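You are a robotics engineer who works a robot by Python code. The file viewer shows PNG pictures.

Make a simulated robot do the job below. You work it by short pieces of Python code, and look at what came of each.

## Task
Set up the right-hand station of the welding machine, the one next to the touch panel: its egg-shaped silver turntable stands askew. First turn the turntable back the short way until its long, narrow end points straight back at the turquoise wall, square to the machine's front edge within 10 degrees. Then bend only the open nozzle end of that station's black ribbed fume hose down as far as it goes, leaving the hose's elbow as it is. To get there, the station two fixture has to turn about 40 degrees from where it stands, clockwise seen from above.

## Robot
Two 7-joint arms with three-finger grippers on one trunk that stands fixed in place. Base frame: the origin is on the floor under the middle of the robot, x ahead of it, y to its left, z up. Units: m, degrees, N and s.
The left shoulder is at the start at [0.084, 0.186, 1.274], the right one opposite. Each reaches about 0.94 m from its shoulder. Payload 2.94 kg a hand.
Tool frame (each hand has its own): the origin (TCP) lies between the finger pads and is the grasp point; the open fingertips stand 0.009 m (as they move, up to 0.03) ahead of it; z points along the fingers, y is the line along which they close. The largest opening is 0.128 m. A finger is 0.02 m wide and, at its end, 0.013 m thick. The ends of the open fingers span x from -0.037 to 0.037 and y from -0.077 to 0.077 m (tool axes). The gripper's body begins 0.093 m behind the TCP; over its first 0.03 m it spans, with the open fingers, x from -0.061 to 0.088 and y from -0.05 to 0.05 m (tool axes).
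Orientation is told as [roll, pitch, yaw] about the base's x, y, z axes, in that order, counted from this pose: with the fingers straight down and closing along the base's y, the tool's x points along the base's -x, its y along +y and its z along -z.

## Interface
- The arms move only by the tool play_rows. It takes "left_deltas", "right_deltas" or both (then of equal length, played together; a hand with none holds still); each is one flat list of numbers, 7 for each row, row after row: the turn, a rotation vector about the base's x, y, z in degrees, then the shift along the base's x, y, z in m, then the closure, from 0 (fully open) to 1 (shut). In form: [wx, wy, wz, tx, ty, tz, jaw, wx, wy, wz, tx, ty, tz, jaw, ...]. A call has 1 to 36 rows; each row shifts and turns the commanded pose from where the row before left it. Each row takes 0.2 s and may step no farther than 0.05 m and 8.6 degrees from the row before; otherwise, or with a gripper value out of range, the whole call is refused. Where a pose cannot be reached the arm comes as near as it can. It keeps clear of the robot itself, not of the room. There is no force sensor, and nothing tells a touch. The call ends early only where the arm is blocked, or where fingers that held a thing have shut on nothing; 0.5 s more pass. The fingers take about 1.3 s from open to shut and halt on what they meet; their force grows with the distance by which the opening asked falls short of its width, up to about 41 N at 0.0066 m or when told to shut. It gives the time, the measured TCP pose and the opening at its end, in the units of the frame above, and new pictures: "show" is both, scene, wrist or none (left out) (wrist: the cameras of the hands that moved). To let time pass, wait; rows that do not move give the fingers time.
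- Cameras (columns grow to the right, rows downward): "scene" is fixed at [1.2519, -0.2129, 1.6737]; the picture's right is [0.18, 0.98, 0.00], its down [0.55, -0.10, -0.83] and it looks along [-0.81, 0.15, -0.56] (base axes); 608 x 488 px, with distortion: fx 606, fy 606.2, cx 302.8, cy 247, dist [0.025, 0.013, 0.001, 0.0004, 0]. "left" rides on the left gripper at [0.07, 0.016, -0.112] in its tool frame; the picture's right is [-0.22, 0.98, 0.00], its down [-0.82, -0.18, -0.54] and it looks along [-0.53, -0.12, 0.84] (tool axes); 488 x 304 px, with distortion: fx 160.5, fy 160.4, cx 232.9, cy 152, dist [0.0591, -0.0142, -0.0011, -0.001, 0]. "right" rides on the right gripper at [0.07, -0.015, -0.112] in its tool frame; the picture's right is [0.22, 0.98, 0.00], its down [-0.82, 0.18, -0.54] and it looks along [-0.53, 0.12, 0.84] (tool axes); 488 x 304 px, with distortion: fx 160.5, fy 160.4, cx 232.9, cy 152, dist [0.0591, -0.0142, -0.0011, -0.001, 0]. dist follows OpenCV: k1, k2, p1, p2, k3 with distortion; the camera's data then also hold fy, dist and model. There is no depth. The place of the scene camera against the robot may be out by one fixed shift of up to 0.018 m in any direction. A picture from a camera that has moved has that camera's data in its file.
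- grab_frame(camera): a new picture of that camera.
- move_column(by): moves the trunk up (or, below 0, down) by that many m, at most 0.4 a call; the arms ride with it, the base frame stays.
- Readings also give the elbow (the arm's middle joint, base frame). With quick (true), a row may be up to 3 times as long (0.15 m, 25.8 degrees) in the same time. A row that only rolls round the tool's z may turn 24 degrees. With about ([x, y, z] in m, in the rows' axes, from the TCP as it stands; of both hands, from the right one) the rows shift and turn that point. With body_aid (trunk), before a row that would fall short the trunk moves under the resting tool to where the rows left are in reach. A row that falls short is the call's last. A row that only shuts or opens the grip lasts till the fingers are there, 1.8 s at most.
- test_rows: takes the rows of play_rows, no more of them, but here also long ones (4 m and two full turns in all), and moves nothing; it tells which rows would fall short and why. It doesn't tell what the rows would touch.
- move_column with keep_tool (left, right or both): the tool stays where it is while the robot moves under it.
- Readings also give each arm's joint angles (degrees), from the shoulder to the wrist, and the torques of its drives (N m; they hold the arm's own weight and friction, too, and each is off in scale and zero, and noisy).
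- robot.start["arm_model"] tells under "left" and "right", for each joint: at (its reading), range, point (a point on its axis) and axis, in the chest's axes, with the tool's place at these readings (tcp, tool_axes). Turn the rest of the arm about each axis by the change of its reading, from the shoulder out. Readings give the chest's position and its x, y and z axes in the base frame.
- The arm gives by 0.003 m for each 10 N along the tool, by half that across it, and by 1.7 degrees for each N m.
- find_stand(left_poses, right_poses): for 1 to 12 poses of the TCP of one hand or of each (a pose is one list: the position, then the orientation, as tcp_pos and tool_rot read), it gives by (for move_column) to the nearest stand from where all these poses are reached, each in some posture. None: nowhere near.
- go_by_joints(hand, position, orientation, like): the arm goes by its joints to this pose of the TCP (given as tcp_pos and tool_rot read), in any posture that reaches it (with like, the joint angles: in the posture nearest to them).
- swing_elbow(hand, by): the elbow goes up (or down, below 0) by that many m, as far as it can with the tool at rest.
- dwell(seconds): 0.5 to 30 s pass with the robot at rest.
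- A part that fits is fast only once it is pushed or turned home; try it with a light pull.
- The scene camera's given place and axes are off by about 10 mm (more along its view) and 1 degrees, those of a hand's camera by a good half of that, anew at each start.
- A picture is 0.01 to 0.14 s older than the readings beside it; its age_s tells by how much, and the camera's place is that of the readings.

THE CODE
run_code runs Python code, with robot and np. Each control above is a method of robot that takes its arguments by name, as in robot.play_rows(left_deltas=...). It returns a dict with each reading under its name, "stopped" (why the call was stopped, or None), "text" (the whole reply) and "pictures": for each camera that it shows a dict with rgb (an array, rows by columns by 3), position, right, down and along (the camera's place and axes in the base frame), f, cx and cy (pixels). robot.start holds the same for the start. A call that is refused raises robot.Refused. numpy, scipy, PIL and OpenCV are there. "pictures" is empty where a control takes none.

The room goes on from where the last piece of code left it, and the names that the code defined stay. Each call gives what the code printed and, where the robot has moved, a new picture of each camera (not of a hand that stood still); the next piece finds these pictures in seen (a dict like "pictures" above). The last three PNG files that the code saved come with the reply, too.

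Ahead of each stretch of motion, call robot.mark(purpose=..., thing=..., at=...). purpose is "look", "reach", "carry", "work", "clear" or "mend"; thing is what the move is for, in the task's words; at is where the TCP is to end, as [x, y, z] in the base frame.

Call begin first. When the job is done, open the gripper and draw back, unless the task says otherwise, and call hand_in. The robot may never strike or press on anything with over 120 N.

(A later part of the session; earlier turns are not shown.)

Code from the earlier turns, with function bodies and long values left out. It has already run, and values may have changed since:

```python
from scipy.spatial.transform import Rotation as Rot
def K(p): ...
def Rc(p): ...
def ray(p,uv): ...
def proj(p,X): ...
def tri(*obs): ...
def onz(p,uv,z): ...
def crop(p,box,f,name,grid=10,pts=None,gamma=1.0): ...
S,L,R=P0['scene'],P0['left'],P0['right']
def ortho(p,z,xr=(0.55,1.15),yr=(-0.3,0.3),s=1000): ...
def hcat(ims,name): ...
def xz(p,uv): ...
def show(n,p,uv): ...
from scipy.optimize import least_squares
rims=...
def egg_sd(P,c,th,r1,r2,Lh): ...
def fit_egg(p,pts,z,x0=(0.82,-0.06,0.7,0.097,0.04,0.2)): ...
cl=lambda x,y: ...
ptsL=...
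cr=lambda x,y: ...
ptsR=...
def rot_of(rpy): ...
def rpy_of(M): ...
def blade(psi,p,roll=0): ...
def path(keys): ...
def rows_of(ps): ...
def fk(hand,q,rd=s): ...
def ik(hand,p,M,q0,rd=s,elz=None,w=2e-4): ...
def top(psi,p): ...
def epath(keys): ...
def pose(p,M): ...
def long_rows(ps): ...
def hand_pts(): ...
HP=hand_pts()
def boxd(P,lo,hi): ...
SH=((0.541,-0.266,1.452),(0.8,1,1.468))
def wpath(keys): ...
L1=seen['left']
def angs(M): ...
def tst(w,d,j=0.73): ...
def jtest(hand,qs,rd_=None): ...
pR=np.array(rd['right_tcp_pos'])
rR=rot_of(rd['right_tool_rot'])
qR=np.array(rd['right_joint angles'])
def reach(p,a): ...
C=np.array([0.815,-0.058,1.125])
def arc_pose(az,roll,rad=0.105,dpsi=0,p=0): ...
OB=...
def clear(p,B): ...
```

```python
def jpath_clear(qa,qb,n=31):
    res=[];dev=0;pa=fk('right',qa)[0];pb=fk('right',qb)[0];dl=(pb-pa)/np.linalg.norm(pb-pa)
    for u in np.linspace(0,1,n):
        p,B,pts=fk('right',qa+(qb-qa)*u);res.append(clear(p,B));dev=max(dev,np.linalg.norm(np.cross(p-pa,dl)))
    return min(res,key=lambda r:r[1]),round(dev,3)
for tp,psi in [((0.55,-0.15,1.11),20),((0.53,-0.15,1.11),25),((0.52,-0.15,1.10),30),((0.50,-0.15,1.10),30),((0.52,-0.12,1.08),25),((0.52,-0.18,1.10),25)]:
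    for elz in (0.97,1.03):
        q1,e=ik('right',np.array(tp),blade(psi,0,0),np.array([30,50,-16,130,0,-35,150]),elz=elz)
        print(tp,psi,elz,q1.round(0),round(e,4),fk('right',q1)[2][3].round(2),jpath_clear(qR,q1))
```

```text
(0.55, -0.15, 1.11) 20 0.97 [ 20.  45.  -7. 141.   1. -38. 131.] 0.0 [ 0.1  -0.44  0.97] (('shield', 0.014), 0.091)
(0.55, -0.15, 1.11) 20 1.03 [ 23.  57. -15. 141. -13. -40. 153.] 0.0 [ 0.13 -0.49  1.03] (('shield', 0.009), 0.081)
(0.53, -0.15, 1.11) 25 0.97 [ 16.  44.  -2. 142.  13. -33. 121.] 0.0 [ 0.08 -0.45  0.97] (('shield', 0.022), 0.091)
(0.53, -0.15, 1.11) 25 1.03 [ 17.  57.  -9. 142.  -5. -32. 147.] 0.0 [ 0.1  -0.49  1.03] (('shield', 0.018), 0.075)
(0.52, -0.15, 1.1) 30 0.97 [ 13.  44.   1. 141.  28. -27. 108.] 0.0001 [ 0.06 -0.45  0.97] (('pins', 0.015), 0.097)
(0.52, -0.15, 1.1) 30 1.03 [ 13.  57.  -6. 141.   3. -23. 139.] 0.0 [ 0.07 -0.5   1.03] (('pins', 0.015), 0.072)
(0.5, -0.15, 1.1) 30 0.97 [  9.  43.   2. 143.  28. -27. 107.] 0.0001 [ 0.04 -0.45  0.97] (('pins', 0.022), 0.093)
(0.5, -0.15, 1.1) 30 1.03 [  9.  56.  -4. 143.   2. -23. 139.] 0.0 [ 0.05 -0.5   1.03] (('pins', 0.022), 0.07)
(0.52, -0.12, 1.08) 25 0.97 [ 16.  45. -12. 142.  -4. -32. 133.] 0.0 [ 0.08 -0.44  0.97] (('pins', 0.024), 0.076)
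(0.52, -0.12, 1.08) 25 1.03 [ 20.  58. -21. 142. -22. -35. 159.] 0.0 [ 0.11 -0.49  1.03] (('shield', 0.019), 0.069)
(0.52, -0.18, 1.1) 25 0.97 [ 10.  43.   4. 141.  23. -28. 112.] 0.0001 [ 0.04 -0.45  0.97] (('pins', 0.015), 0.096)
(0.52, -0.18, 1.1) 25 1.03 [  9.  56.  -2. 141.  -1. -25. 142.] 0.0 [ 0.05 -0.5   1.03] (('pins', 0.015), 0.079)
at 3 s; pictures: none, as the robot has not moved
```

```python
for uv in [(2,272),(50,279.5),(98,286.5)]:
    o,d=ray(L1,uv);sl=d[2]/d[0];x=(o[2]-sl*o[0]-1.2981)/(0.3-sl);print('shield edge',o,round(sl,3),round(x,3),round(1.2981+0.3*x,3))
b_=onz(S,(212,470),0.84);o,d=ray(S,(216,410));print('pin base',b_,'top',[o+d*(x-o[0])/d[0] for x in (b_[0]-0.03,b_[0],b_[0]+0.03)])
print('pin tops',tri((L,(147.8,134.3)),(L1,(106.8,40))),tri((L,(123.5,119.6)),(L1,(66.5,13.5))))
P=[]
for x in (-0.037,0.037):
    for z in (0.01,-0.03,-0.06):P.append((x,0.083,z))
for x in (-0.012,0.012):
    for z in (0.01,-0.03,-0.06):P.append((x,-0.083,z))
HP=np.vstack([np.array(P),hand_pts()[18:]])
res=[]
for x in (0.48,0.51,0.54):
  for y in (-0.16,-0.12,-0.08):
    for z in (1.05,1.09):
      for psi in (25,35):
        for p in (0,10):
            q1,e=ik('right',np.array([x,y,z]),blade(psi,p,0),np.array([20,50,-10,138,0,-30,140]),elz=0.98)
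            if e<3e-4 and q1[3]<142 and q1[5]<-15: res.append((jpath_clear(qR,q1,16),(x,y,z,psi,p),q1.round(0)))
for r_ in sorted(res,key=lambda r:-r[0][0][1])[:12]:print(r_)
```

```text
shield edge [0.3418 0.1193 1.4363] -0.007 0.458 1.436
shield edge [0.3418 0.1193 1.4363] -0.012 0.456 1.435
shield edge [0.3418 0.1193 1.4363] -0.016 0.455 1.435
pin base [ 0.6374 -0.2469  0.84  ] top [array([ 0.6074, -0.2308,  0.942 ]), array([ 0.6374, -0.23  ,  0.9761]), array([ 0.6674, -0.2292,  1.0101])]
pin tops (array([ 0.5433, -0.1036,  1.1158]), [0.0151, 0.0151]) (array([ 0.4703, -0.0699,  1.2211]), [0.0087, 0.0087])
((('shield', 0.039), 0.081), (0.51, -0.08, 1.09, 35, 0), array([ 20.,  48., -14., 141.,   9., -28., 125.]))
((('shield', 0.036), 0.109), (0.48, -0.16, 1.09, 35, 0), array([  4.,  44.,   6., 142.,  52., -22.,  85.]))
((('shield', 0.032), 0.071), (0.48, -0.08, 1.05, 35, 0), array([ 12.,  47., -17., 141.,  -4., -21., 131.]))
((('shield', 0.031), 0.115), (0.51, -0.08, 1.05, 35, 10), array([ 21.,  48., -14., 141.,  18., -37., 117.]))
((('shield', 0.029), 0.088), (0.51, -0.08, 1.05, 25, 0), array([ 21.,  48., -27., 140., -27., -36., 152.]))
((('shield', 0.029), 0.077), (0.51, -0.08, 1.05, 35, 0), array([ 17.,  48., -18., 137.,  -1., -21., 131.]))
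((('shield', 0.029), 0.09), (0.54, -0.08, 1.09, 35, 0), array([ 24.,  47., -14., 137.,  12., -27., 124.]))
((('shield', 0.027), 0.08), (0.54, -0.12, 1.09, 25, 0), array([ 20.,  47., -13., 140.,  -3., -34., 136.]))
((('pins', 0.026), 0.115), (0.48, -0.16, 1.05, 35, 0), array([  2.,  44.,   1., 138.,  56., -15.,  77.]))
((('pins', 0.026), 0.08), (0.48, -0.12, 1.05, 35, 0), array([  6.,  46.,  -8., 140.,  20., -16., 110.]))
((('shield', 0.026), 0.092), (0.51, -0.12, 1.09, 35, 0), array([ 14.,  47.,  -4., 140.,  27., -23., 109.]))
((('shield', 0.025), 0.135), (0.48, -0.16, 1.05, 35, 10), array([  5.,  44.,   6., 142.,  50., -32.,  87.]))
at 3 s; pictures: none, as the robot has not moved
```

```python
OB['shield2']=((0.62,-0.27,1.42),(0.8,1,1.46));OB['pins']=((0.59,-0.42,0.8),(0.9,-0.19,1.01))
tp=np.array([0.50,-0.10,1.09]);M=blade(35,0,0)
q1,e=ik('right',tp,M,np.array([20,50,-10,138,0,-30,140]),elz=0.98);print(q1,e,jpath_clear(qR,q1))
robot.mark(purpose='reach',thing='egg-shaped silver turntable',at=[float(x) for x in tp])
try:
    rd=robot.go_by_joints(hand='right',position=[float(x) for x in tp],orientation=[float(x) for x in rpy_of(M)],like=[float(x) for x in q1]);print(rd['text']);Rcmd=(tp,M,0)
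except robot.Refused as ex: print('refused',ex)
```

```text
[ 14.8293  47.1285  -8.7474 142.206   16.5854 -25.3383 117.8124] 4.385522786178753e-05 (('shield', 0.03), 0.082)
t: 9.8
left_tcp_pos: [0.43, 0.1528, 1.3441]
left_tool_rot: [-10.6, -10.5, 42.6]
left_finger_gap: 0.035
left_joint angles: [155.6, 85.0, -85.4, 117.9, -58.8, 98.1, -70.7]
left_joint torques: [13.35, -3.78, 7.0, -6.43, -0.39, -0.23, 0.15]
left_elbow: [0.2424, 0.4519, 1.468]
right_tcp_pos: [0.5012, -0.1004, 1.0905]
right_tool_rot: [90.1, -0.1, -55.0]
right_finger_gap: 0.1282
right_joint angles: [20.3, 65.0, -20.5, 142.8, -20.9, -26.3, 164.1]
right_joint torques: [9.38, 10.29, 7.79, 6.75, -1.16, 0.62, -0.15]
right_elbow: [0.1154, -0.5148, 1.0678]
trunk travel left (down, up): [-0.456, 0.091]
chest position: [0.0405, 0.0004, 1.2502]
chest axes: [[0.9162, 0.0, -0.4008], [0.0, 1.0, 0.0], [0.4008, 0.0, 0.9162]]
at 10 s; pictures: scene, right
```

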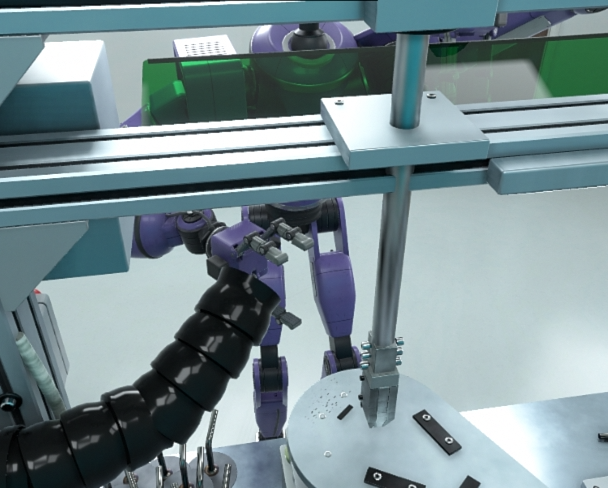

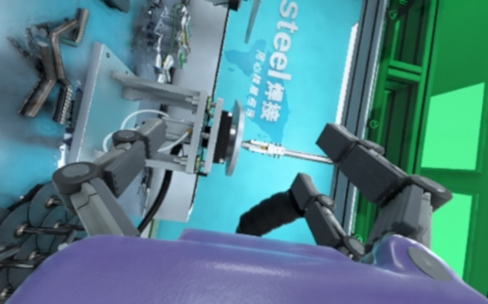

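```python
R1=seen['right'];S1=seen['scene'];print({k:v for k,v in R1.items() if k!='rgb'})
crop(R1,(180,80,300,200),8,'a.png')
crop(R1,(210,140,380,260),7,'b.png',gamma=0.55)
pR=np.array(rd['right_tcp_pos']);rR=rot_of(rd['right_tool_rot'])
tips=np.array([(0.027,0.0705,0.009),(-0.027,0.0705,0.009),(0,-0.0705,0.009)])@rR.T+pR
print(proj(S1,tips),proj(R1,tips))
crop(S1,(190,200,330,340),7,'c.png',pts=proj(S1,tips))
```

```text
{'position': array([ 0.3686, -0.107 ,  1.0748]), 'right': array([-0.1237,  0.1758,  0.9766]), 'down': array([ 0.0269, -0.9833,  0.1804]), 'along': array([0.992 , 0.0486, 0.117 ]), 'f': 160.5, 'cx': 232.9, 'cy': 152.0, 'fy': 160.4, 'dist': array([ 0.0591, -0.0142, -0.0011, -0.001 ,  0.    ]), 'model': 'radial', 'age_s': 0.039}
[[303.6547 240.3155]
 [277.975  254.6667]
 [291.9769 318.9164]] [[323.1317 134.4935]
 [295.4461 181.5358]
 [148.5656 130.333 ]]
at 10 s; pictures: a.png, b.png, c.png
```

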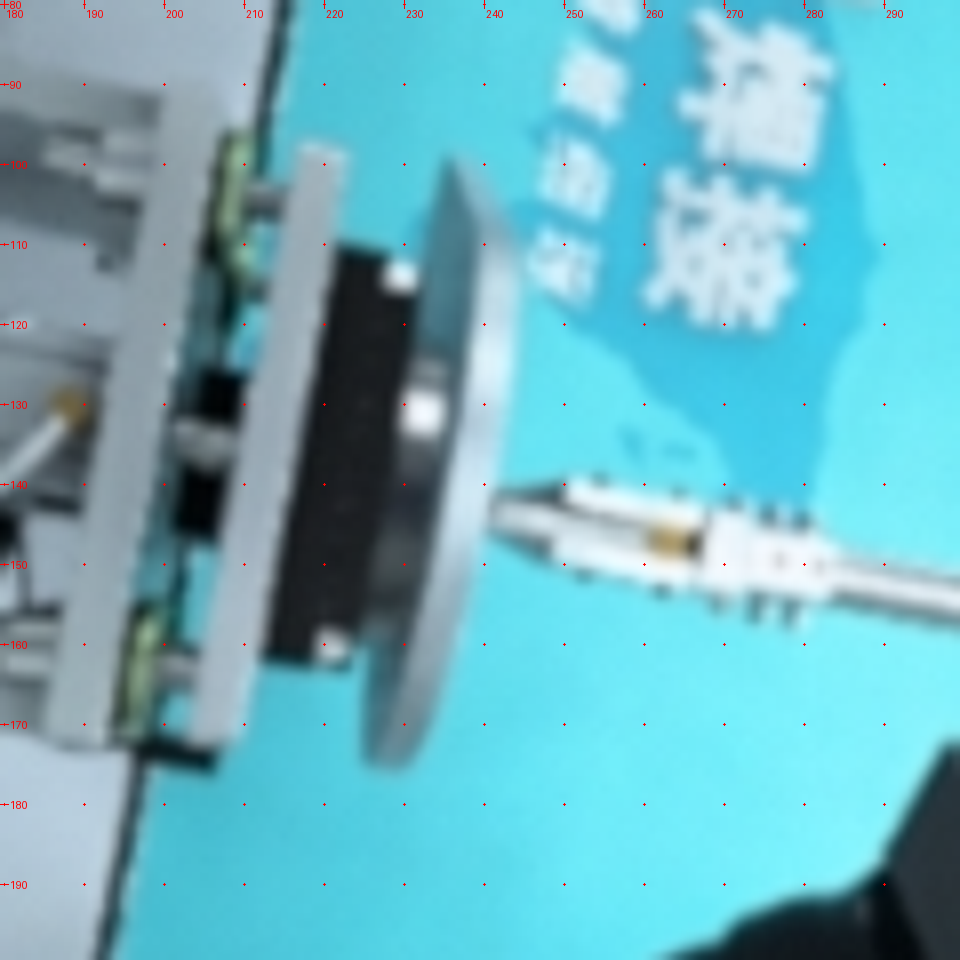

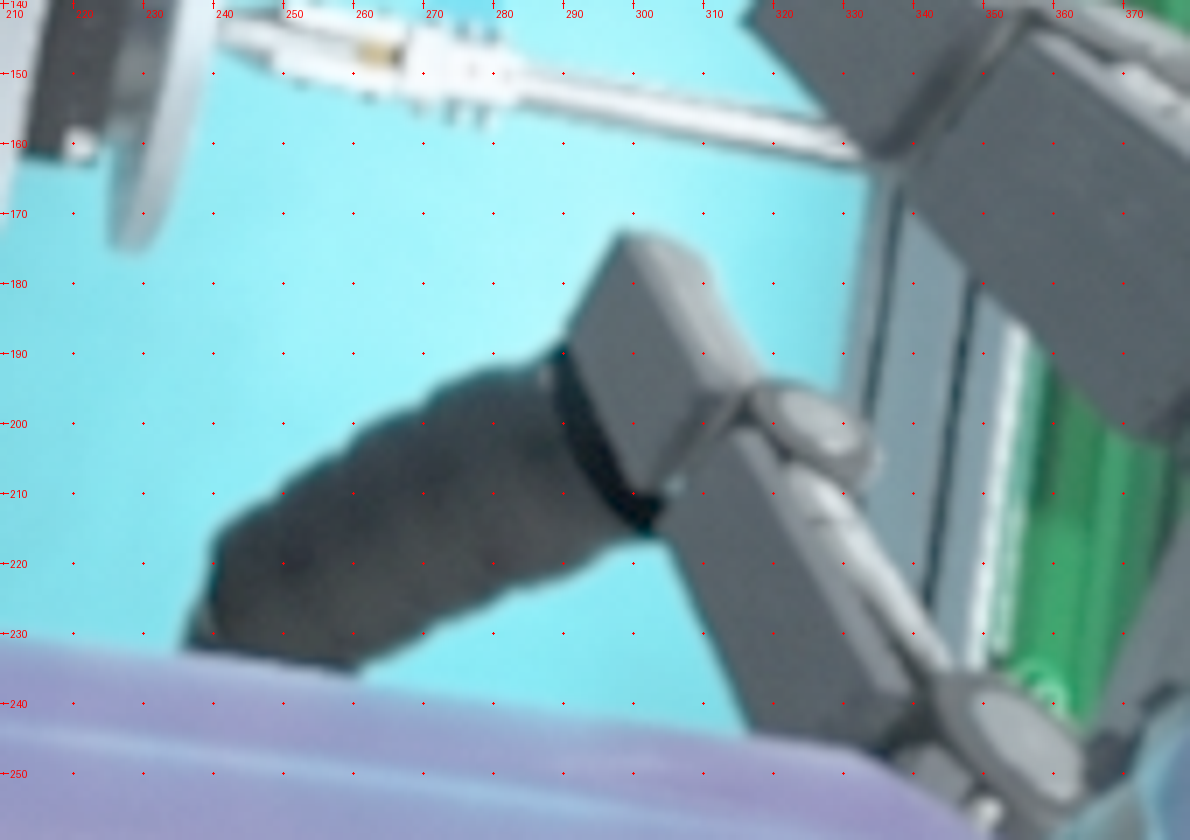

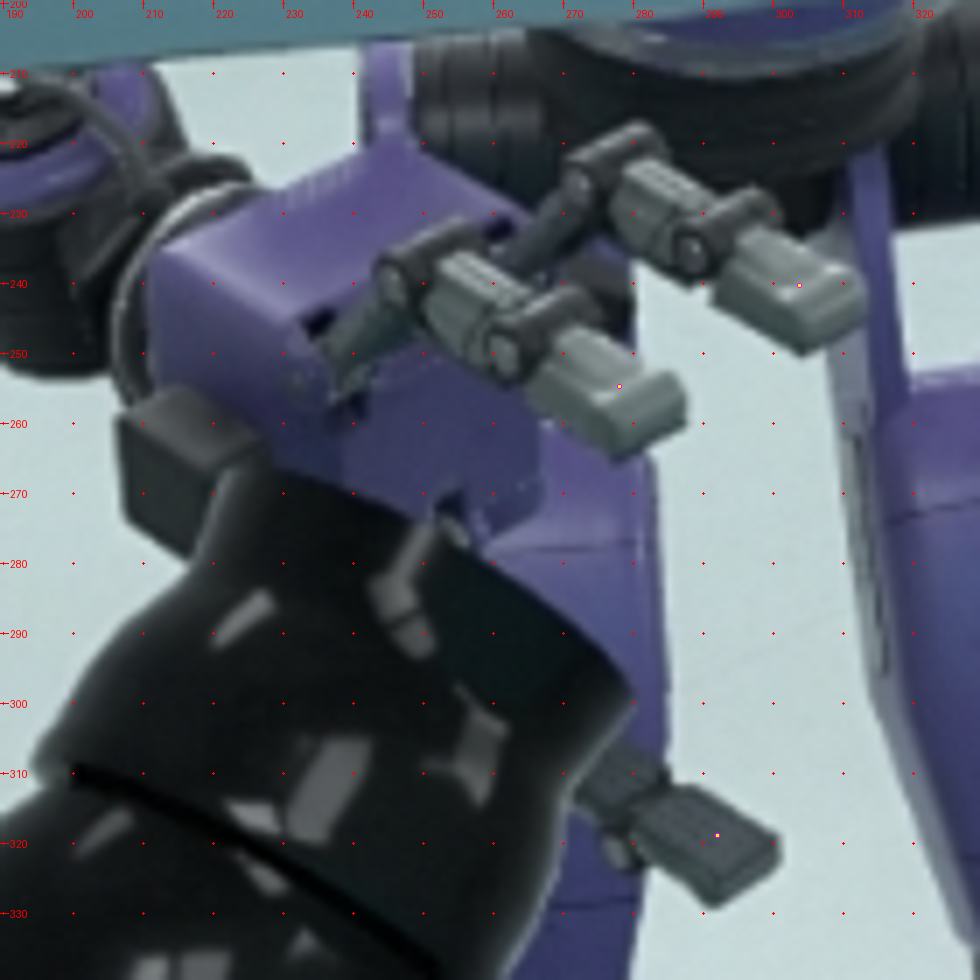

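```python
def corr(p,e):
    q=dict(p);M=Rc(p);u,_,vt=np.linalg.svd(M);M=u@vt;M2=M@Rot.from_rotvec(e[3:]).as_matrix()
    q['position']=np.array(p['position'])+M@e[:3];q['right'],q['down'],q['along']=M2.T;return q
views={'S':(S,0),'L':(L,1),'L1':(L1,1),'R':(R,2),'R1':(R1,2)}
feat={'small':{'S':(344.6,411.8),'L':(188.3,193.0),'R':(249,204),'L1':(109.4,134.3)},
'screwA':{'S':(426,416.6),'L':(213.7,194.9),'R':(266.8,211.8),'L1':(140.3,154.2)},
'screwB':{'S':(448.4,439.6),'L':(219.5,200.8),'L1':(143.9,161.9)},
'blockc':{'S':(436.8,431.5),'L':(216.6,197.7),'R':(266.8,214.2),'L1':(142,156.8)},
'end':{'L':(223.2,210.2),'R':(262.6,224.1),'L1':(141.8,169.5)},
'screwD':{'S':(412,487),'L':(209,211.5),'L1':(124.3,162.8)},
'boltL':{'L':(210.3,176.5),'L1':(148,133.7),'R1':(229.5,113.8)},
'boltR':{'R':(243,191.5),'R1':(220.8,160)},
'brass':{'L':(200.8,157.3),'L1':(151.3,100.7),'R':(251.5,172.5),'R1':(188,130)}}
cs=lambda x,y:(270+x/5-.5,320+y/5-.5);cl1=lambda x,y:(60+x/8-.5,70+y/8-.5);cr1=lambda x,y:(180+x/8-.5,80+y/8-.5)
outl={'S':[cs(*q) for q in [(235,838),(150,740),(95,620),(92,520),(130,410),(200,335),(300,275),(430,244),(690,283),(790,337),(950,460),(1245,715)]],
'L':ptsL[:12]+ptsL[13:],'R':ptsR,'L1':[cl1(*q) for q in [(182,460),(215,400),(310,378),(430,397),(540,440),(650,515),(730,620),(790,750),(845,880),(700,928),(570,835)]],
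'R1':[cr1(*q) for q in [(518,270),(513,370),(498,480),(478,590),(455,680)]]}
rodpts={'S':[(384.5,325),(405,110),(410,45)],'R1':[(285,151.7),(328,159.7),(250,145)],'L1':[(70,192),(3,268)],'L':[(186.8,247)]}
known=[('S',tips[0],(308.7,245)),('S',tips[1],(283,259.5)),('S',tips[2],(296.3,324))]
def BA():
    names=list(feat);X0=[tri(*[(views[v][0],uv) for v,uv in feat[n].items()])[0] for n in names]
    x0=np.r_[np.zeros(18),0.82,-0.058,0.7,0.097,0.04,0.2,1.125,np.ravel(X0)]
    def f(x):
        E=x[:18].reshape(3,6);V={k:corr(p,E[i]) for k,(p,i) in views.items()};g=x[18:25];X=x[25:].reshape(-1,3)
        r=[*(E[0]/[.008,.008,.012,.012,.012,.012]),*(E[1]/[.004,.004,.006,.008,.008,.008]),*(E[2]/[.004,.004,.006,.008,.008,.008])]
        for n,P in zip(names,X):
            for v,uv in feat[n].items(): r+=list((proj(V[v],P)[0]-uv)/(0.7 if v[0]=='S' else 0.5))
        r.append((X[0][2]-g[6]-0.001)/0.002)
        for v,P,uv in known:r+=list((proj(V[v],P)[0]-uv)/1.5)
        for v,pts in outl.items():
            P=np.array([onz(V[v],uv,g[6]) for uv in pts]);r+=list(egg_sd(P,g[:2],*g[2:6])/{'S':0.001,'R1':0.008}.get(v,0.003))
        for v,pts in rodpts.items():
            for uv in pts:
                o,d=ray(V[v],uv);d2=d[:2]/np.linalg.norm(d[:2]);w=g[:2]-o[:2];r.append((w[0]*d2[1]-w[1]*d2[0])/0.004)
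        return np.array(r)
    r=least_squares(f,x0,loss='soft_l1',x_scale=0.01);x=r.x
    print('rms',np.sqrt(np.mean(r.fun**2)),'max',np.abs(r.fun).max());print(x[:18].reshape(3,6));print('egg',x[18:25],np.degrees(x[20]))
    for n,P in zip(names,x[25:].reshape(-1,3)):print(n,P)
    return x[:18].reshape(3,6),x[18:25],dict(zip(names,x[25:].reshape(-1,3)))
E,G,FX=BA()
R1c=corr(R1,E[2])
def onx(p,uv,x):
    o,d=ray(p,uv);return o+d*(x-o[0])/d[0]
xf=G[0]-G[3]
print('plate top',onx(R1c,cr1(498,480),xf),'bottom',onx(R1c,cr1(450,475),xf),'box top',onx(R1c,cr1(390,470),FX['boltL'][0]-0.01),'frame top',onx(R1c,cr1(297,455),FX['boltL'][0]-0.03))
print('edge',onz(corr(S,E[0]),(606,394),0.83),onz(corr(S,E[0]),(215,448),0.83))
```

```text
rms 1.5395646711072215 max 12.184498790362966
[[-0.0061 -0.0034  0.0061  0.0048 -0.0023 -0.0017]
 [ 0.002   0.0001 -0.0056  0.0065  0.0023 -0.0024]
 [-0.008   0.0002 -0.0098 -0.0041 -0.0008  0.0058]]
egg [ 0.8156 -0.0601  0.684   0.0967  0.0499  0.2017  1.1234] 39.1895205340472
small [ 0.7858 -0.0866  1.1253]
screwA [0.8125 0.0012 1.1301]
screwB [0.8464 0.0146 1.1297]
blockc [0.8314 0.007  1.1265]
end [0.9062 0.0124 1.1253]
screwD [ 0.895  -0.0428  1.1298]
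boltL [ 0.7575 -0.0011  1.0887]
boltR [ 0.7583 -0.1162  1.0864]
brass [ 0.7214 -0.0594  1.001 ]
plate top [ 0.719  -0.0615  1.1232] bottom [ 0.719  -0.0626  1.1094] box top [ 0.7475 -0.0608  1.0946] frame top [ 0.7275 -0.064   1.0662]
edge [0.5795 0.4619 0.83  ] [ 0.5751 -0.246   0.83  ]
at 10 s; pictures: none, as the robot has not moved
```

```python
C=np.array([0.817,-0.059,1.1165])
az0=200;dpsi=5
gp,gM=arc_pose(az0,0,0.111,dpsi)
ps=epath([(0,pR,angs(rR),0),(5,gp-gM[:,2]*0.085,(20+dpsi,0,0),0.68),(8,gp-gM[:,2]*0.02,(20+dpsi,0,0),0.68),(10,gp,(20+dpsi,0,0),0.68)]);ps[0]=(pR,rR,0)
arc=[(*arc_pose(az0-a,0,0.111,dpsi),1) for a in np.arange(4,41,4)]
q=np.array(rd['right_joint angles'])
for p,M,j in ps+arc:
    q,e=ik('right',p,M,q,rd);print(p.round(3),q.round(0),round(e,4),fk('right',q)[2][3].round(3))
print(robot.test_rows(right_deltas=rows_of(ps+arc))['text'])
```

```text
[ 0.501 -0.1    1.09 ] [ 21.  65. -21. 142. -21. -26. 164.] 0.0 [ 0.117 -0.516  1.068]
[ 0.532 -0.114  1.099] [ 24.  66. -20. 139. -18. -27. 165.] 0.0 [ 0.135 -0.517  1.076]
[ 0.56  -0.124  1.106] [ 28.  67. -21. 136. -16. -27. 165.] 0.0 [ 0.154 -0.515  1.082]
[ 0.587 -0.129  1.111] [ 33.  67. -22. 133. -14. -29. 165.] 0.0 [ 0.173 -0.511  1.084]
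[ 0.612 -0.132  1.115] [ 37.  66. -24. 130. -12. -30. 164.] 0.0 [ 0.192 -0.504  1.083]
[ 0.636 -0.133  1.116] [ 41.  64. -26. 127. -11. -32. 163.] 0.0 [ 0.209 -0.495  1.079]
[ 0.658 -0.127  1.116] [ 44.  63. -28. 123. -10. -31. 162.] 0.0 [ 0.228 -0.485  1.078]
[ 0.679 -0.115  1.116] [ 48.  61. -30. 120. -10. -31. 161.] 0.0 [ 0.248 -0.472  1.075]
[ 0.695 -0.105  1.116] [ 51.  59. -32. 117.  -9. -31. 161.] 0.0 [ 0.262 -0.461  1.073]
[ 0.705 -0.1    1.116] [ 53.  58. -33. 115.  -9. -31. 160.] 0.0 [ 0.271 -0.454  1.073]
[ 0.713 -0.097  1.116] [ 54.  57. -33. 113.  -9. -30. 160.] 0.0 [ 0.277 -0.45   1.072]
[ 0.71  -0.09   1.116] [ 54.  54. -34. 115. -11. -37. 159.] 0.0 [ 0.282 -0.436  1.059]
[ 0.708 -0.082  1.116] [ 55.  50. -34. 116. -14. -44. 158.] 0.0 [ 0.288 -0.42   1.046]
[ 0.707 -0.074  1.116] [ 56.  47. -35. 117. -17. -51. 157.] 0.0 [ 0.295 -0.401  1.033]
[ 0.706 -0.067  1.116] [ 57.  43. -36. 117. -20. -57. 157.] 0.0 [ 0.303 -0.381  1.022]
[ 0.706 -0.059  1.116] [ 58.  39. -37. 116. -24. -62. 156.] 0.0 [ 0.31  -0.359  1.013]
[ 0.706 -0.051  1.116] [ 59.  36. -38. 114. -27. -67. 155.] 0.0 [ 0.318 -0.336  1.006]
[ 0.707 -0.044  1.116] [ 60.  32. -39. 113. -31. -72. 155.] 0.0 [ 0.325 -0.313  1.   ]
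[ 0.708 -0.036  1.116] [ 62.  29. -40. 110. -34. -76. 155.] 0.0 [ 0.332 -0.289  0.997]
[ 0.71  -0.028  1.116] [ 64.  25. -40. 107. -37. -80. 155.] 0.0 [ 0.339 -0.266  0.997]
[ 0.713 -0.021  1.116] [ 65.  22. -41. 104. -40. -84. 155.] 0.0 [ 0.345 -0.243  0.998]
every row is in reach
at 10 s; pictures: scene
```

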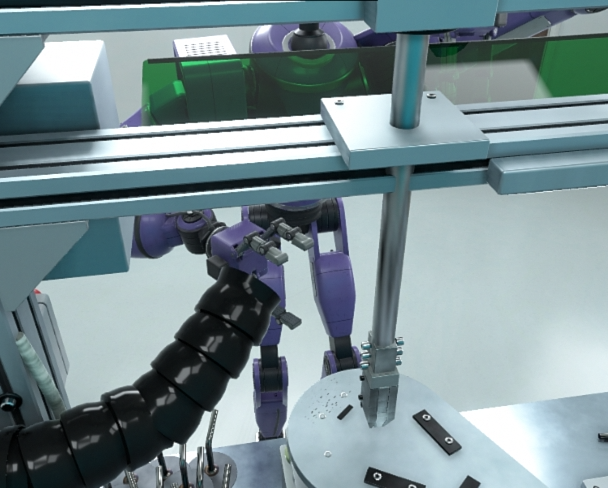

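```python
robot.mark(purpose='reach',thing='egg-shaped silver turntable',at=[float(x) for x in gp])
rd=robot.play_rows(right_deltas=rows_of(ps),show='both');print(rd['text']);Rcmd=ps[-1]
S2=rd['pictures']['scene'];R2=rd['pictures']['right']
crop(S2,(180,280,420,460),5,'a.png',grid=20)
crop(R2,(120,40,380,250),4,'b.png',grid=20)
```

```text
t: 12.3
left_tcp_pos: [0.43, 0.1528, 1.3439]
left_tool_rot: [-10.5, -10.5, 42.6]
left_finger_gap: 0.035
left_joint angles: [155.6, 84.9, -85.4, 118.0, -58.9, 98.1, -70.7]
left_joint torques: [14.46, -2.9, 7.74, -7.4, -0.23, -0.31, 0.08]
left_elbow: [0.2394, 0.4505, 1.4685]
right_tcp_pos: [0.7113, -0.0964, 1.1162]
right_tool_rot: [89.6, 0.3, -65.0]
right_finger_gap: 0.0408
right_joint angles: [50.1, 51.0, -25.9, 113.6, 0.3, -30.3, 145.0]
right_joint torques: [20.98, 8.8, 10.07, 6.48, -1.18, 1.33, -0.09]
right_elbow: [0.2682, -0.429, 1.0342]
right joints allow a turn about the tool's z of: [130.0, -190.0]
trunk travel left (down, up): [-0.456, 0.091]
chest position: [0.0404, 0.0003, 1.2506]
chest axes: [[0.9165, 0.0001, -0.4001], [-0.0001, 1.0, 0.0001], [0.4001, 0.0, 0.9165]]
at 12 s; pictures: scene, right, a.png, b.png
```

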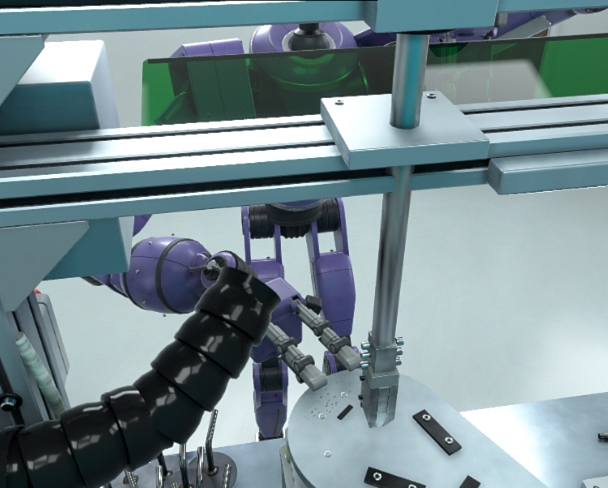

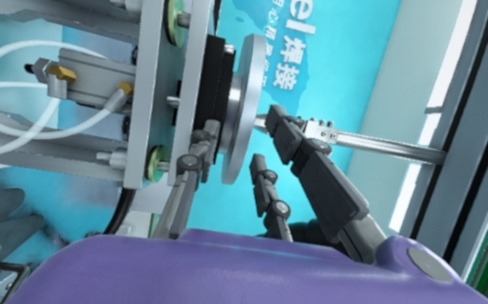

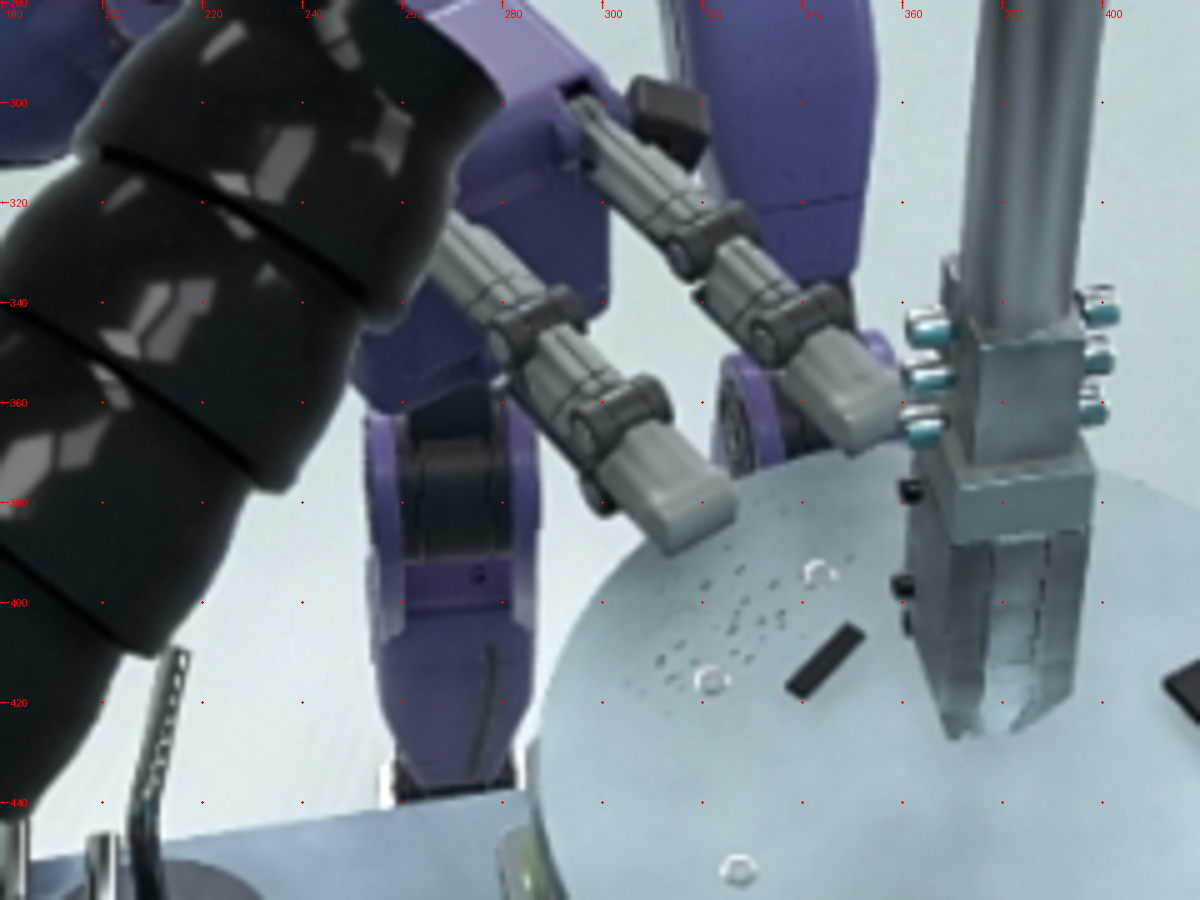

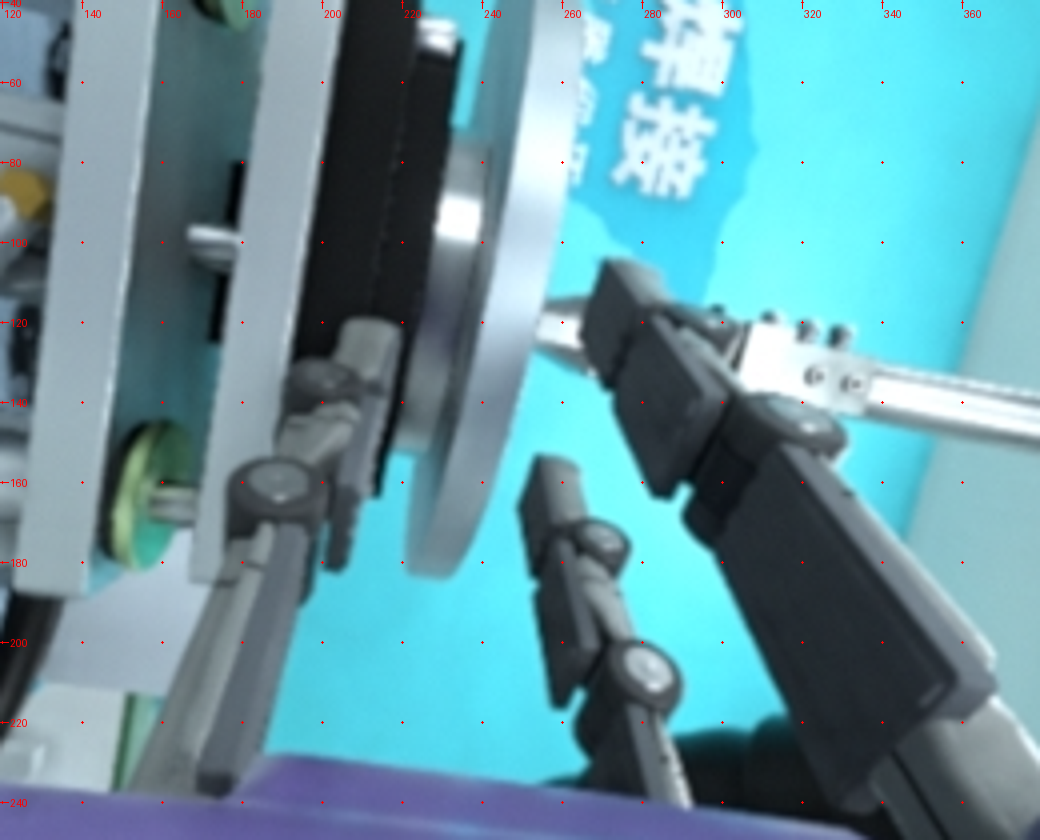

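```python
views['R2']=(R2,2)
feat['boltL']['R2']=(228.5,48);feat['brass']['R2']=(125.5,88)
outl['R2']=[(265,45),(261.5,85),(253,122),(245,152),(238,174)]
rodpts['R2']=[(340,137.5),(378,144.5),(258,122.5)]
E,G,FX=BA()
R2c=corr(R2,E[2]);Sc=corr(S,E[0])
pR=np.array(rd['right_tcp_pos']);rR=rot_of(rd['right_tool_rot'])
for uv in [(313,390),(327,383),(350,370)]:
    X=onz(Sc,uv,pR[2]+0.0204);print('tip corner',X,(X-pR)@rR,'radius',np.linalg.norm(X[:2]-G[:2]))
def on_cyl(p,uv,c,r):
    o,d=ray(p,uv);w=o[:2]-c;a=d[:2]@d[:2];b=w@d[:2];t=(-b-np.sqrt(b*b-a*(w@w-r*r)))/a;return o+t*d
print('top',on_cyl(R2c,(253,122),G[:2],G[3]),'bottom',on_cyl(R2c,(239.5,121),G[:2],G[3]))
o,d=ray(R2c,(217,120));oo=(o-pR)@rR;dd=d@rR;print('thumb tip',oo+dd*(0.01-oo[0])/dd[0])
```

```text
rms 1.8414840484174335 max 15.349677657873258
[[-0.0024 -0.0001  0.0026  0.0077 -0.0058 -0.0041]
 [ 0.0034 -0.0018 -0.003   0.005   0.003  -0.0054]
 [-0.0144  0.0047 -0.0151  0.0056  0.0086  0.0041]]
egg [ 0.8165 -0.058   0.6889  0.0972  0.05    0.2017  1.1213] 39.47386688899665
small [ 0.7867 -0.0847  1.1231]
screwA [0.813  0.0035 1.1279]
screwB [0.8471 0.0171 1.1275]
blockc [0.832  0.0094 1.1243]
end [0.9066 0.0149 1.1231]
screwD [ 0.8962 -0.0404  1.1274]
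boltL [0.7557 0.0032 1.0856]
boltR [ 0.7584 -0.117   1.0839]
brass [ 0.7397 -0.0618  0.9964]
tip corner [ 0.7599 -0.117   1.1366] [-0.039   0.0209  0.0352] radius 0.08171680986177252
tip corner [ 0.7519 -0.0985  1.1366] [-0.019   0.0207  0.0357] radius 0.07622372103554874
tip corner [ 0.7358 -0.0665  1.1366] [0.0168 0.0206 0.0347] radius 0.08106261021497688
top [ 0.72   -0.0698  1.1207] bottom [ 0.7202 -0.0714  1.1078]
thumb tip [ 0.01   -0.0294  0.032 ]
at 12 s; pictures: none, as the robot has not moved
```

```python
feat.pop('brass')
T=lambda v:pR+rR@np.array(v)
known+= [('S',T((-0.037,0.0204,0.029)),(313,390)),('S',T((-0.017,0.0204,0.029)),(327,383)),('S',T((0.017,0.0204,0.029)),(350,370)),
 ('R2',T((0.01,-0.0204,0.029)),(217.5,120)),('R2',T((0.037,0.0204,0.029)),(270,104)),('R2',T((-0.017,0.0204,0.029)),(253,153)),('R2',T((-0.037,0.0204,0.029)),(249,166)),('R2',T((0.017,0.0204,0.029)),(264.5,121))]
print([(proj(R2,P)[0]-uv).round(1) for v,P,uv in known if v=='R2'])
E,G,FX=BA()
R2c=corr(R2,E[2]);Sc=corr(S,E[0])
print([(proj(corr(views[v][0],E[views[v][1]]),P)[0]-uv).round(1) for v,P,uv in known])
print('top',on_cyl(R2c,(253,122),G[:2],G[3]),'bottom',on_cyl(R2c,(239.5,121),G[:2],G[3]))
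print('tcp radius',np.linalg.norm(pR[:2]-G[:2]))
```

```text
[array([-6.6,  3.9]), array([-7.9,  0.8]), array([-7.1,  2.3]), array([-7.8,  3.9]), array([-9.2,  4.9])]
rms 0.5744326419173936 max 2.224102121445003
[[-0.0058 -0.005   0.0169  0.0029 -0.0028 -0.0018]
 [ 0.001   0.0001 -0.003   0.0095  0.0015  0.0016]
 [-0.0087  0.0028 -0.0032 -0.0003  0.002   0.0025]]
egg [ 0.8112 -0.0603  0.6857  0.0955  0.0492  0.1997  1.1234] 39.289358170140176
small [ 0.7817 -0.0864  1.1252]
screwA [0.8081 0.0005 1.1299]
screwB [0.8417 0.0138 1.1297]
blockc [0.8268 0.0062 1.1263]
end [0.9004 0.0116 1.1252]
screwD [ 0.8896 -0.043   1.1296]
boltL [ 0.7533 -0.0025  1.091 ]
boltR [ 0.7542 -0.1165  1.0874]
[array([0.6, 0.3]), array([0.2, 0.5]), array([0.7, 1.1]), array([-0.1,  0.1]), array([-0.3, -0.4]), array([-0.7,  0.4]), array([2.6, 1.5]), array([ 0.9, -1.5]), array([ 0.5, -0.4]), array([-0.5,  1. ]), array([-0.9,  2.3])]
top [ 0.7162 -0.0707  1.1233] bottom [ 0.7164 -0.0721  1.1117]
tcp radius 0.1062091377746922
at 12 s; pictures: none, as the robot has not moved
```

```python
C=np.array([0.8125,-0.060,1.1165])
def about(pM,c,axis,deg):
    Q=Rot.from_rotvec(np.array(axis,float)*np.radians(deg)).as_matrix();return c+Q@(pM[0]-c),Q@pM[1]
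rd=robot.play_rows(right_deltas=[0,0,0,0,0,0,1.0]);print(rd['right_finger_gap'],rd['right_tcp_pos'],rd['right_tool_rot'],rd['right_joint torques'],rd['stopped'])
if 0.007<rd['right_finger_gap']<0.016:
    ps=[(*about(Rcmd,C,(0,0,1),-a),1.0) for a in (0,2,5.5,10,14.5,19,23.5,28,32,35.5,38,39.6)]
    robot.mark(purpose='work',thing='egg-shaped silver turntable',at=[float(x) for x in ps[-1][0]])
    rd=robot.play_rows(right_deltas=rows_of(ps),show='both');print(rd['text']);Rcmd=ps[-1];print(Rcmd[0],rpy_of(Rcmd[1]))
    S3=rd['pictures']['scene'];R3=rd['pictures']['right']
    crop(S3,(270,320,520,488),5,'a.png',grid=20)
    ortho(corr(S3,E[0]),1.126,xr=(0.68,0.95),yr=(-0.2,0.1),s=3000).save('b.png')
```

```text
0.0131 [0.7128, -0.0958, 1.118] [90.0, 0.0, -64.9] [18.66, 9.24, 8.04, 5.91, -0.57, 0.66, -0.05] None
t: 15.7
left_tcp_pos: [0.4297, 0.1524, 1.344]
left_tool_rot: [-10.5, -10.5, 42.6]
left_finger_gap: 0.035
left_joint angles: [155.5, 84.9, -85.5, 118.0, -58.9, 98.0, -70.6]
left_joint torques: [14.33, -2.95, 7.49, -6.54, -0.23, -0.23, 0.11]
left_elbow: [0.2402, 0.4529, 1.4699]
right_tcp_pos: [0.7102, -0.0268, 1.1176]
right_tool_rot: [90.2, 0.0, -104.5]
right_finger_gap: 0.0131
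right_joint angles: [58.5, 14.0, -31.4, 104.4, -46.8, -75.3, 146.6]
right_joint torques: [20.88, -0.98, 2.92, 7.87, -0.73, 0.64, -0.09]
right_elbow: [0.3073, -0.2092, 0.9607]
right joints allow a turn about the tool's z of: [50.0, -180.0]
trunk travel left (down, up): [-0.456, 0.091]
chest position: [0.0398, 0.0001, 1.2511]
chest axes: [[0.917, 0.0, -0.399], [0.0001, 1.0, 0.0002], [0.399, -0.0003, 0.917]]
[ 0.712  -0.0249  1.1165] [  90.     0.  -104.6]
at 16 s; pictures: scene, right, a.png, b.png
```

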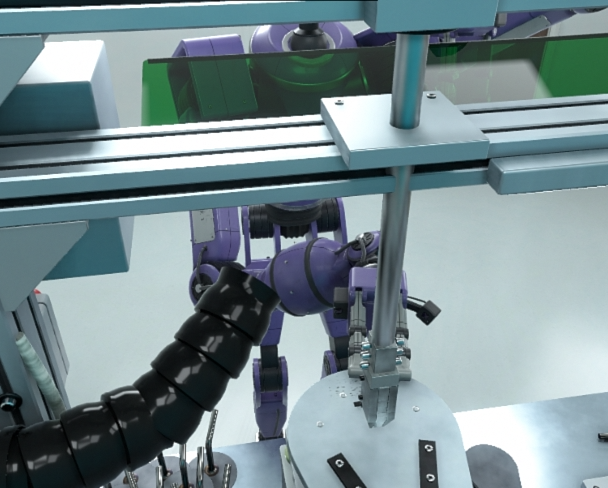

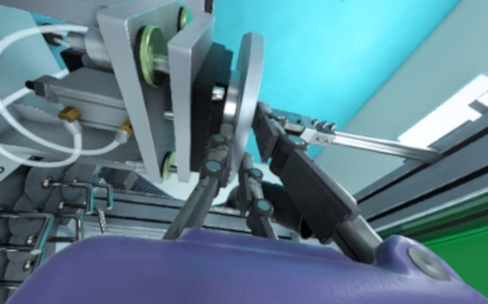

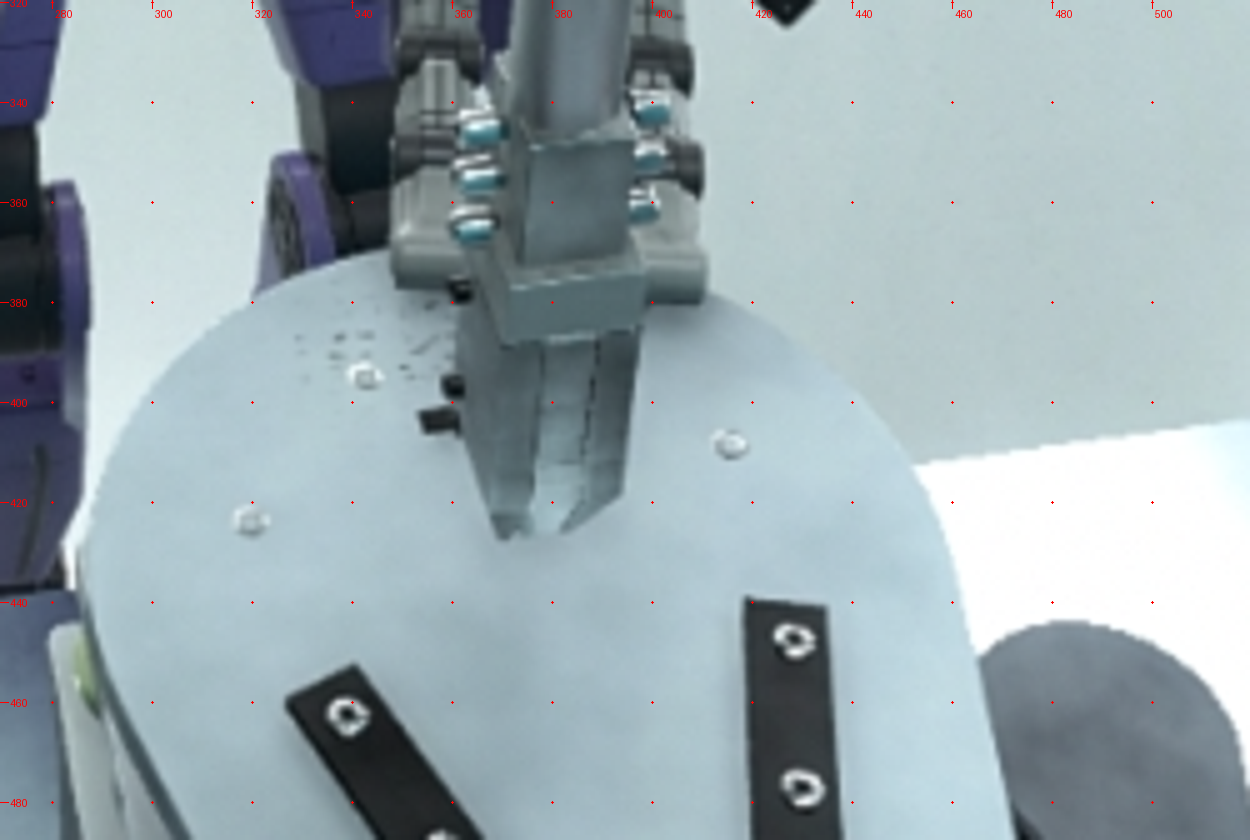

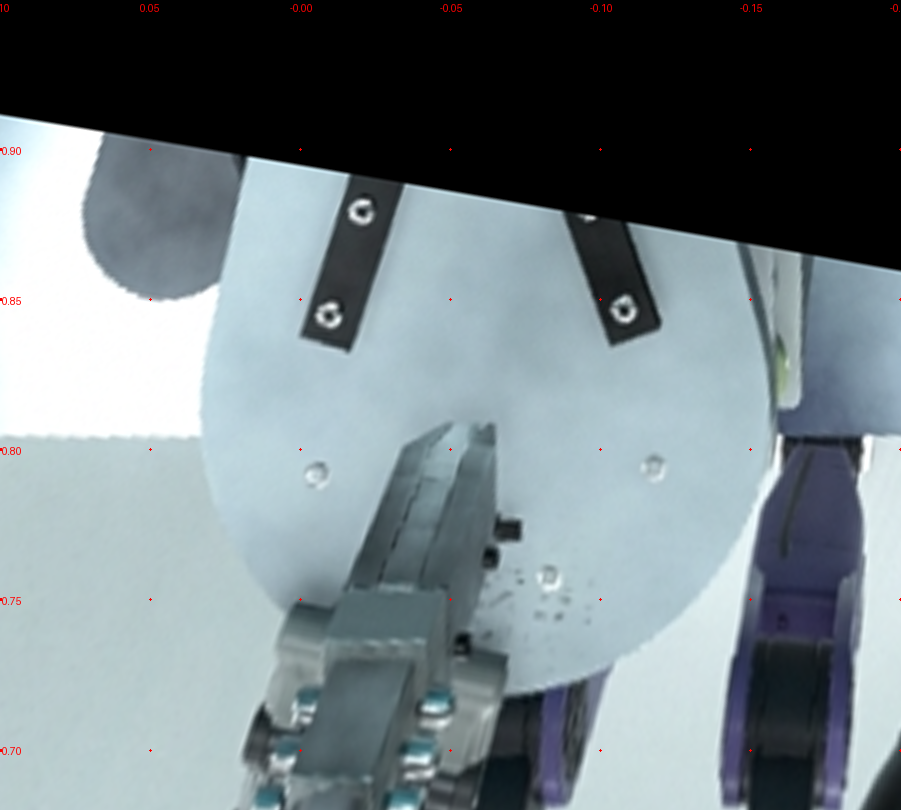

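```python
Sc=corr(S,E[0]);R1c=corr(R1,E[2]);Rc0=corr(R,E[2]);L1c=corr(L1,E[1]);Lc=corr(L,E[1]);R2c=corr(R2,E[2]);R3c=corr(R3,E[2])
def middir(p,a,b):
    d=ray(p,a)[1]+ray(p,b)[1];return d/np.linalg.norm(d)
d1=middir(R1c,(251,208.5),(266,231.5));d2=middir(R1c,(277,192.5),(291,220.5));n=np.cross(d1,d2);o1=R1c['position']
HX=[]
for a,b in rims:
    d=middir(Sc,a,b);o=Sc['position'];t=(o1-o)@n/(d@n);ang=np.arccos(ray(Sc,a)[1]@ray(Sc,b)[1])
    HX.append(o+t*d);print(HX[-1],'D',round(2*t*np.sin(ang/2),4),proj(R1c,HX[-1])[0].round(1),proj(Rc0,HX[-1])[0].round(1),proj(L1c,HX[-1])[0].round(1),proj(Lc,HX[-1])[0].round(1))
HX=np.array(HX);u=HX[0]-HX[4];print(np.linalg.norm(u),np.degrees(np.arctan2(u[1],u[0])),np.degrees(np.arcsin(u[2]/np.linalg.norm(u))))
print('mouth',tri((Sc,(251.5,282.5)),(Rc0,(228,228)),(Lc,(132,231))))
print('panel',tri((Lc,(39,230)),(Rc0,(190,214.5))),tri((Lc,(78,258)),(Sc,(128,270))))
for nme,p,uv in [('beam far bottom',R1c,(333,170)),('beam near',R1c,(352,200)),('green',R1c,(357,200)),('beam far bottom',R2c,(438,165))]:
    o,d=ray(p,uv);print(nme,[(o+d*(x-o[0])/d[0]).round(3) for x in (0.70,0.75,0.8)])
print([onx(Sc,(200,210),x).round(3) for x in (0.75,0.8)])
crop(R3,(230,150,400,250),7,'a.png',gamma=0.5,pts=proj(R3c,HX))
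crop(R2,(230,190,400,260),7,'b.png',gamma=0.5,pts=proj(R2c,HX))
crop(R1,(210,140,380,260),7,'c.png',gamma=0.55,pts=proj(R1c,HX))
```

```text
[ 0.3576 -0.1531  0.9996] D 0.1173 [-943.5  623.6] [260.   89.2] [ 108.  -122.3] [120.8  59.9]
[ 0.7863 -0.2107  1.2763] D 0.0707 [283.1 206.3] [215.9 237.5] [-14.9 154.9] [133.4 242.1]
[ 0.8491 -0.2311  1.2999] D 0.064 [280.4 207.7] [206.2 254.6] [-25.2 176.3] [133.8 263.4]
[ 0.7768 -0.2636  1.1932] D 0.0791 [250.8 223.6] [204.1 211.7] [ -2.8 114.8] [130.5 216.8]
[ 0.6996 -0.3054  1.0691] D 0.0959 [195.6 254.2] [200.7 171.8] [19.7 52.4] [126.9 175.9]
[ 1.6702 -0.0998  2.1735] D -0.081 [338.6 177.3] [  1350.6 -12680.8] [ 2616.5 -2947.2] [  -2236.7 -163203.9]
0.38077573434504625 155.9962680652008 -10.50831010230182
mouth (array([ 0.7279, -0.1805,  1.2802]), [0.0018, 0.0042, 0.0034])
panel (array([ 0.6234, -0.298 ,  1.3224]), [0.0025, 0.0025]) (array([ 0.7411, -0.2987,  1.3244]), [0.0013, 0.0013])
beam far bottom [array([ 0.7  , -0.095,  1.334]), array([ 0.75 , -0.092,  1.374]), array([ 0.8  , -0.09 ,  1.414])]
beam near [array([ 0.7  , -0.153,  1.388]), array([ 0.75 , -0.159,  1.436]), array([ 0.8  , -0.165,  1.484])]
green [array([ 0.7  , -0.151,  1.4  ]), array([ 0.75 , -0.157,  1.45 ]), array([ 0.8  , -0.163,  1.5  ])]
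beam far bottom [array([ 0.7  , -0.078,  1.28 ]), array([ 0.75 , -0.076,  1.356]), array([ 0.8  , -0.074,  1.431])]
[array([ 0.75 , -0.224,  1.388]), array([ 0.8  , -0.223,  1.417])]
at 16 s; pictures: a.png, b.png, c.png
```

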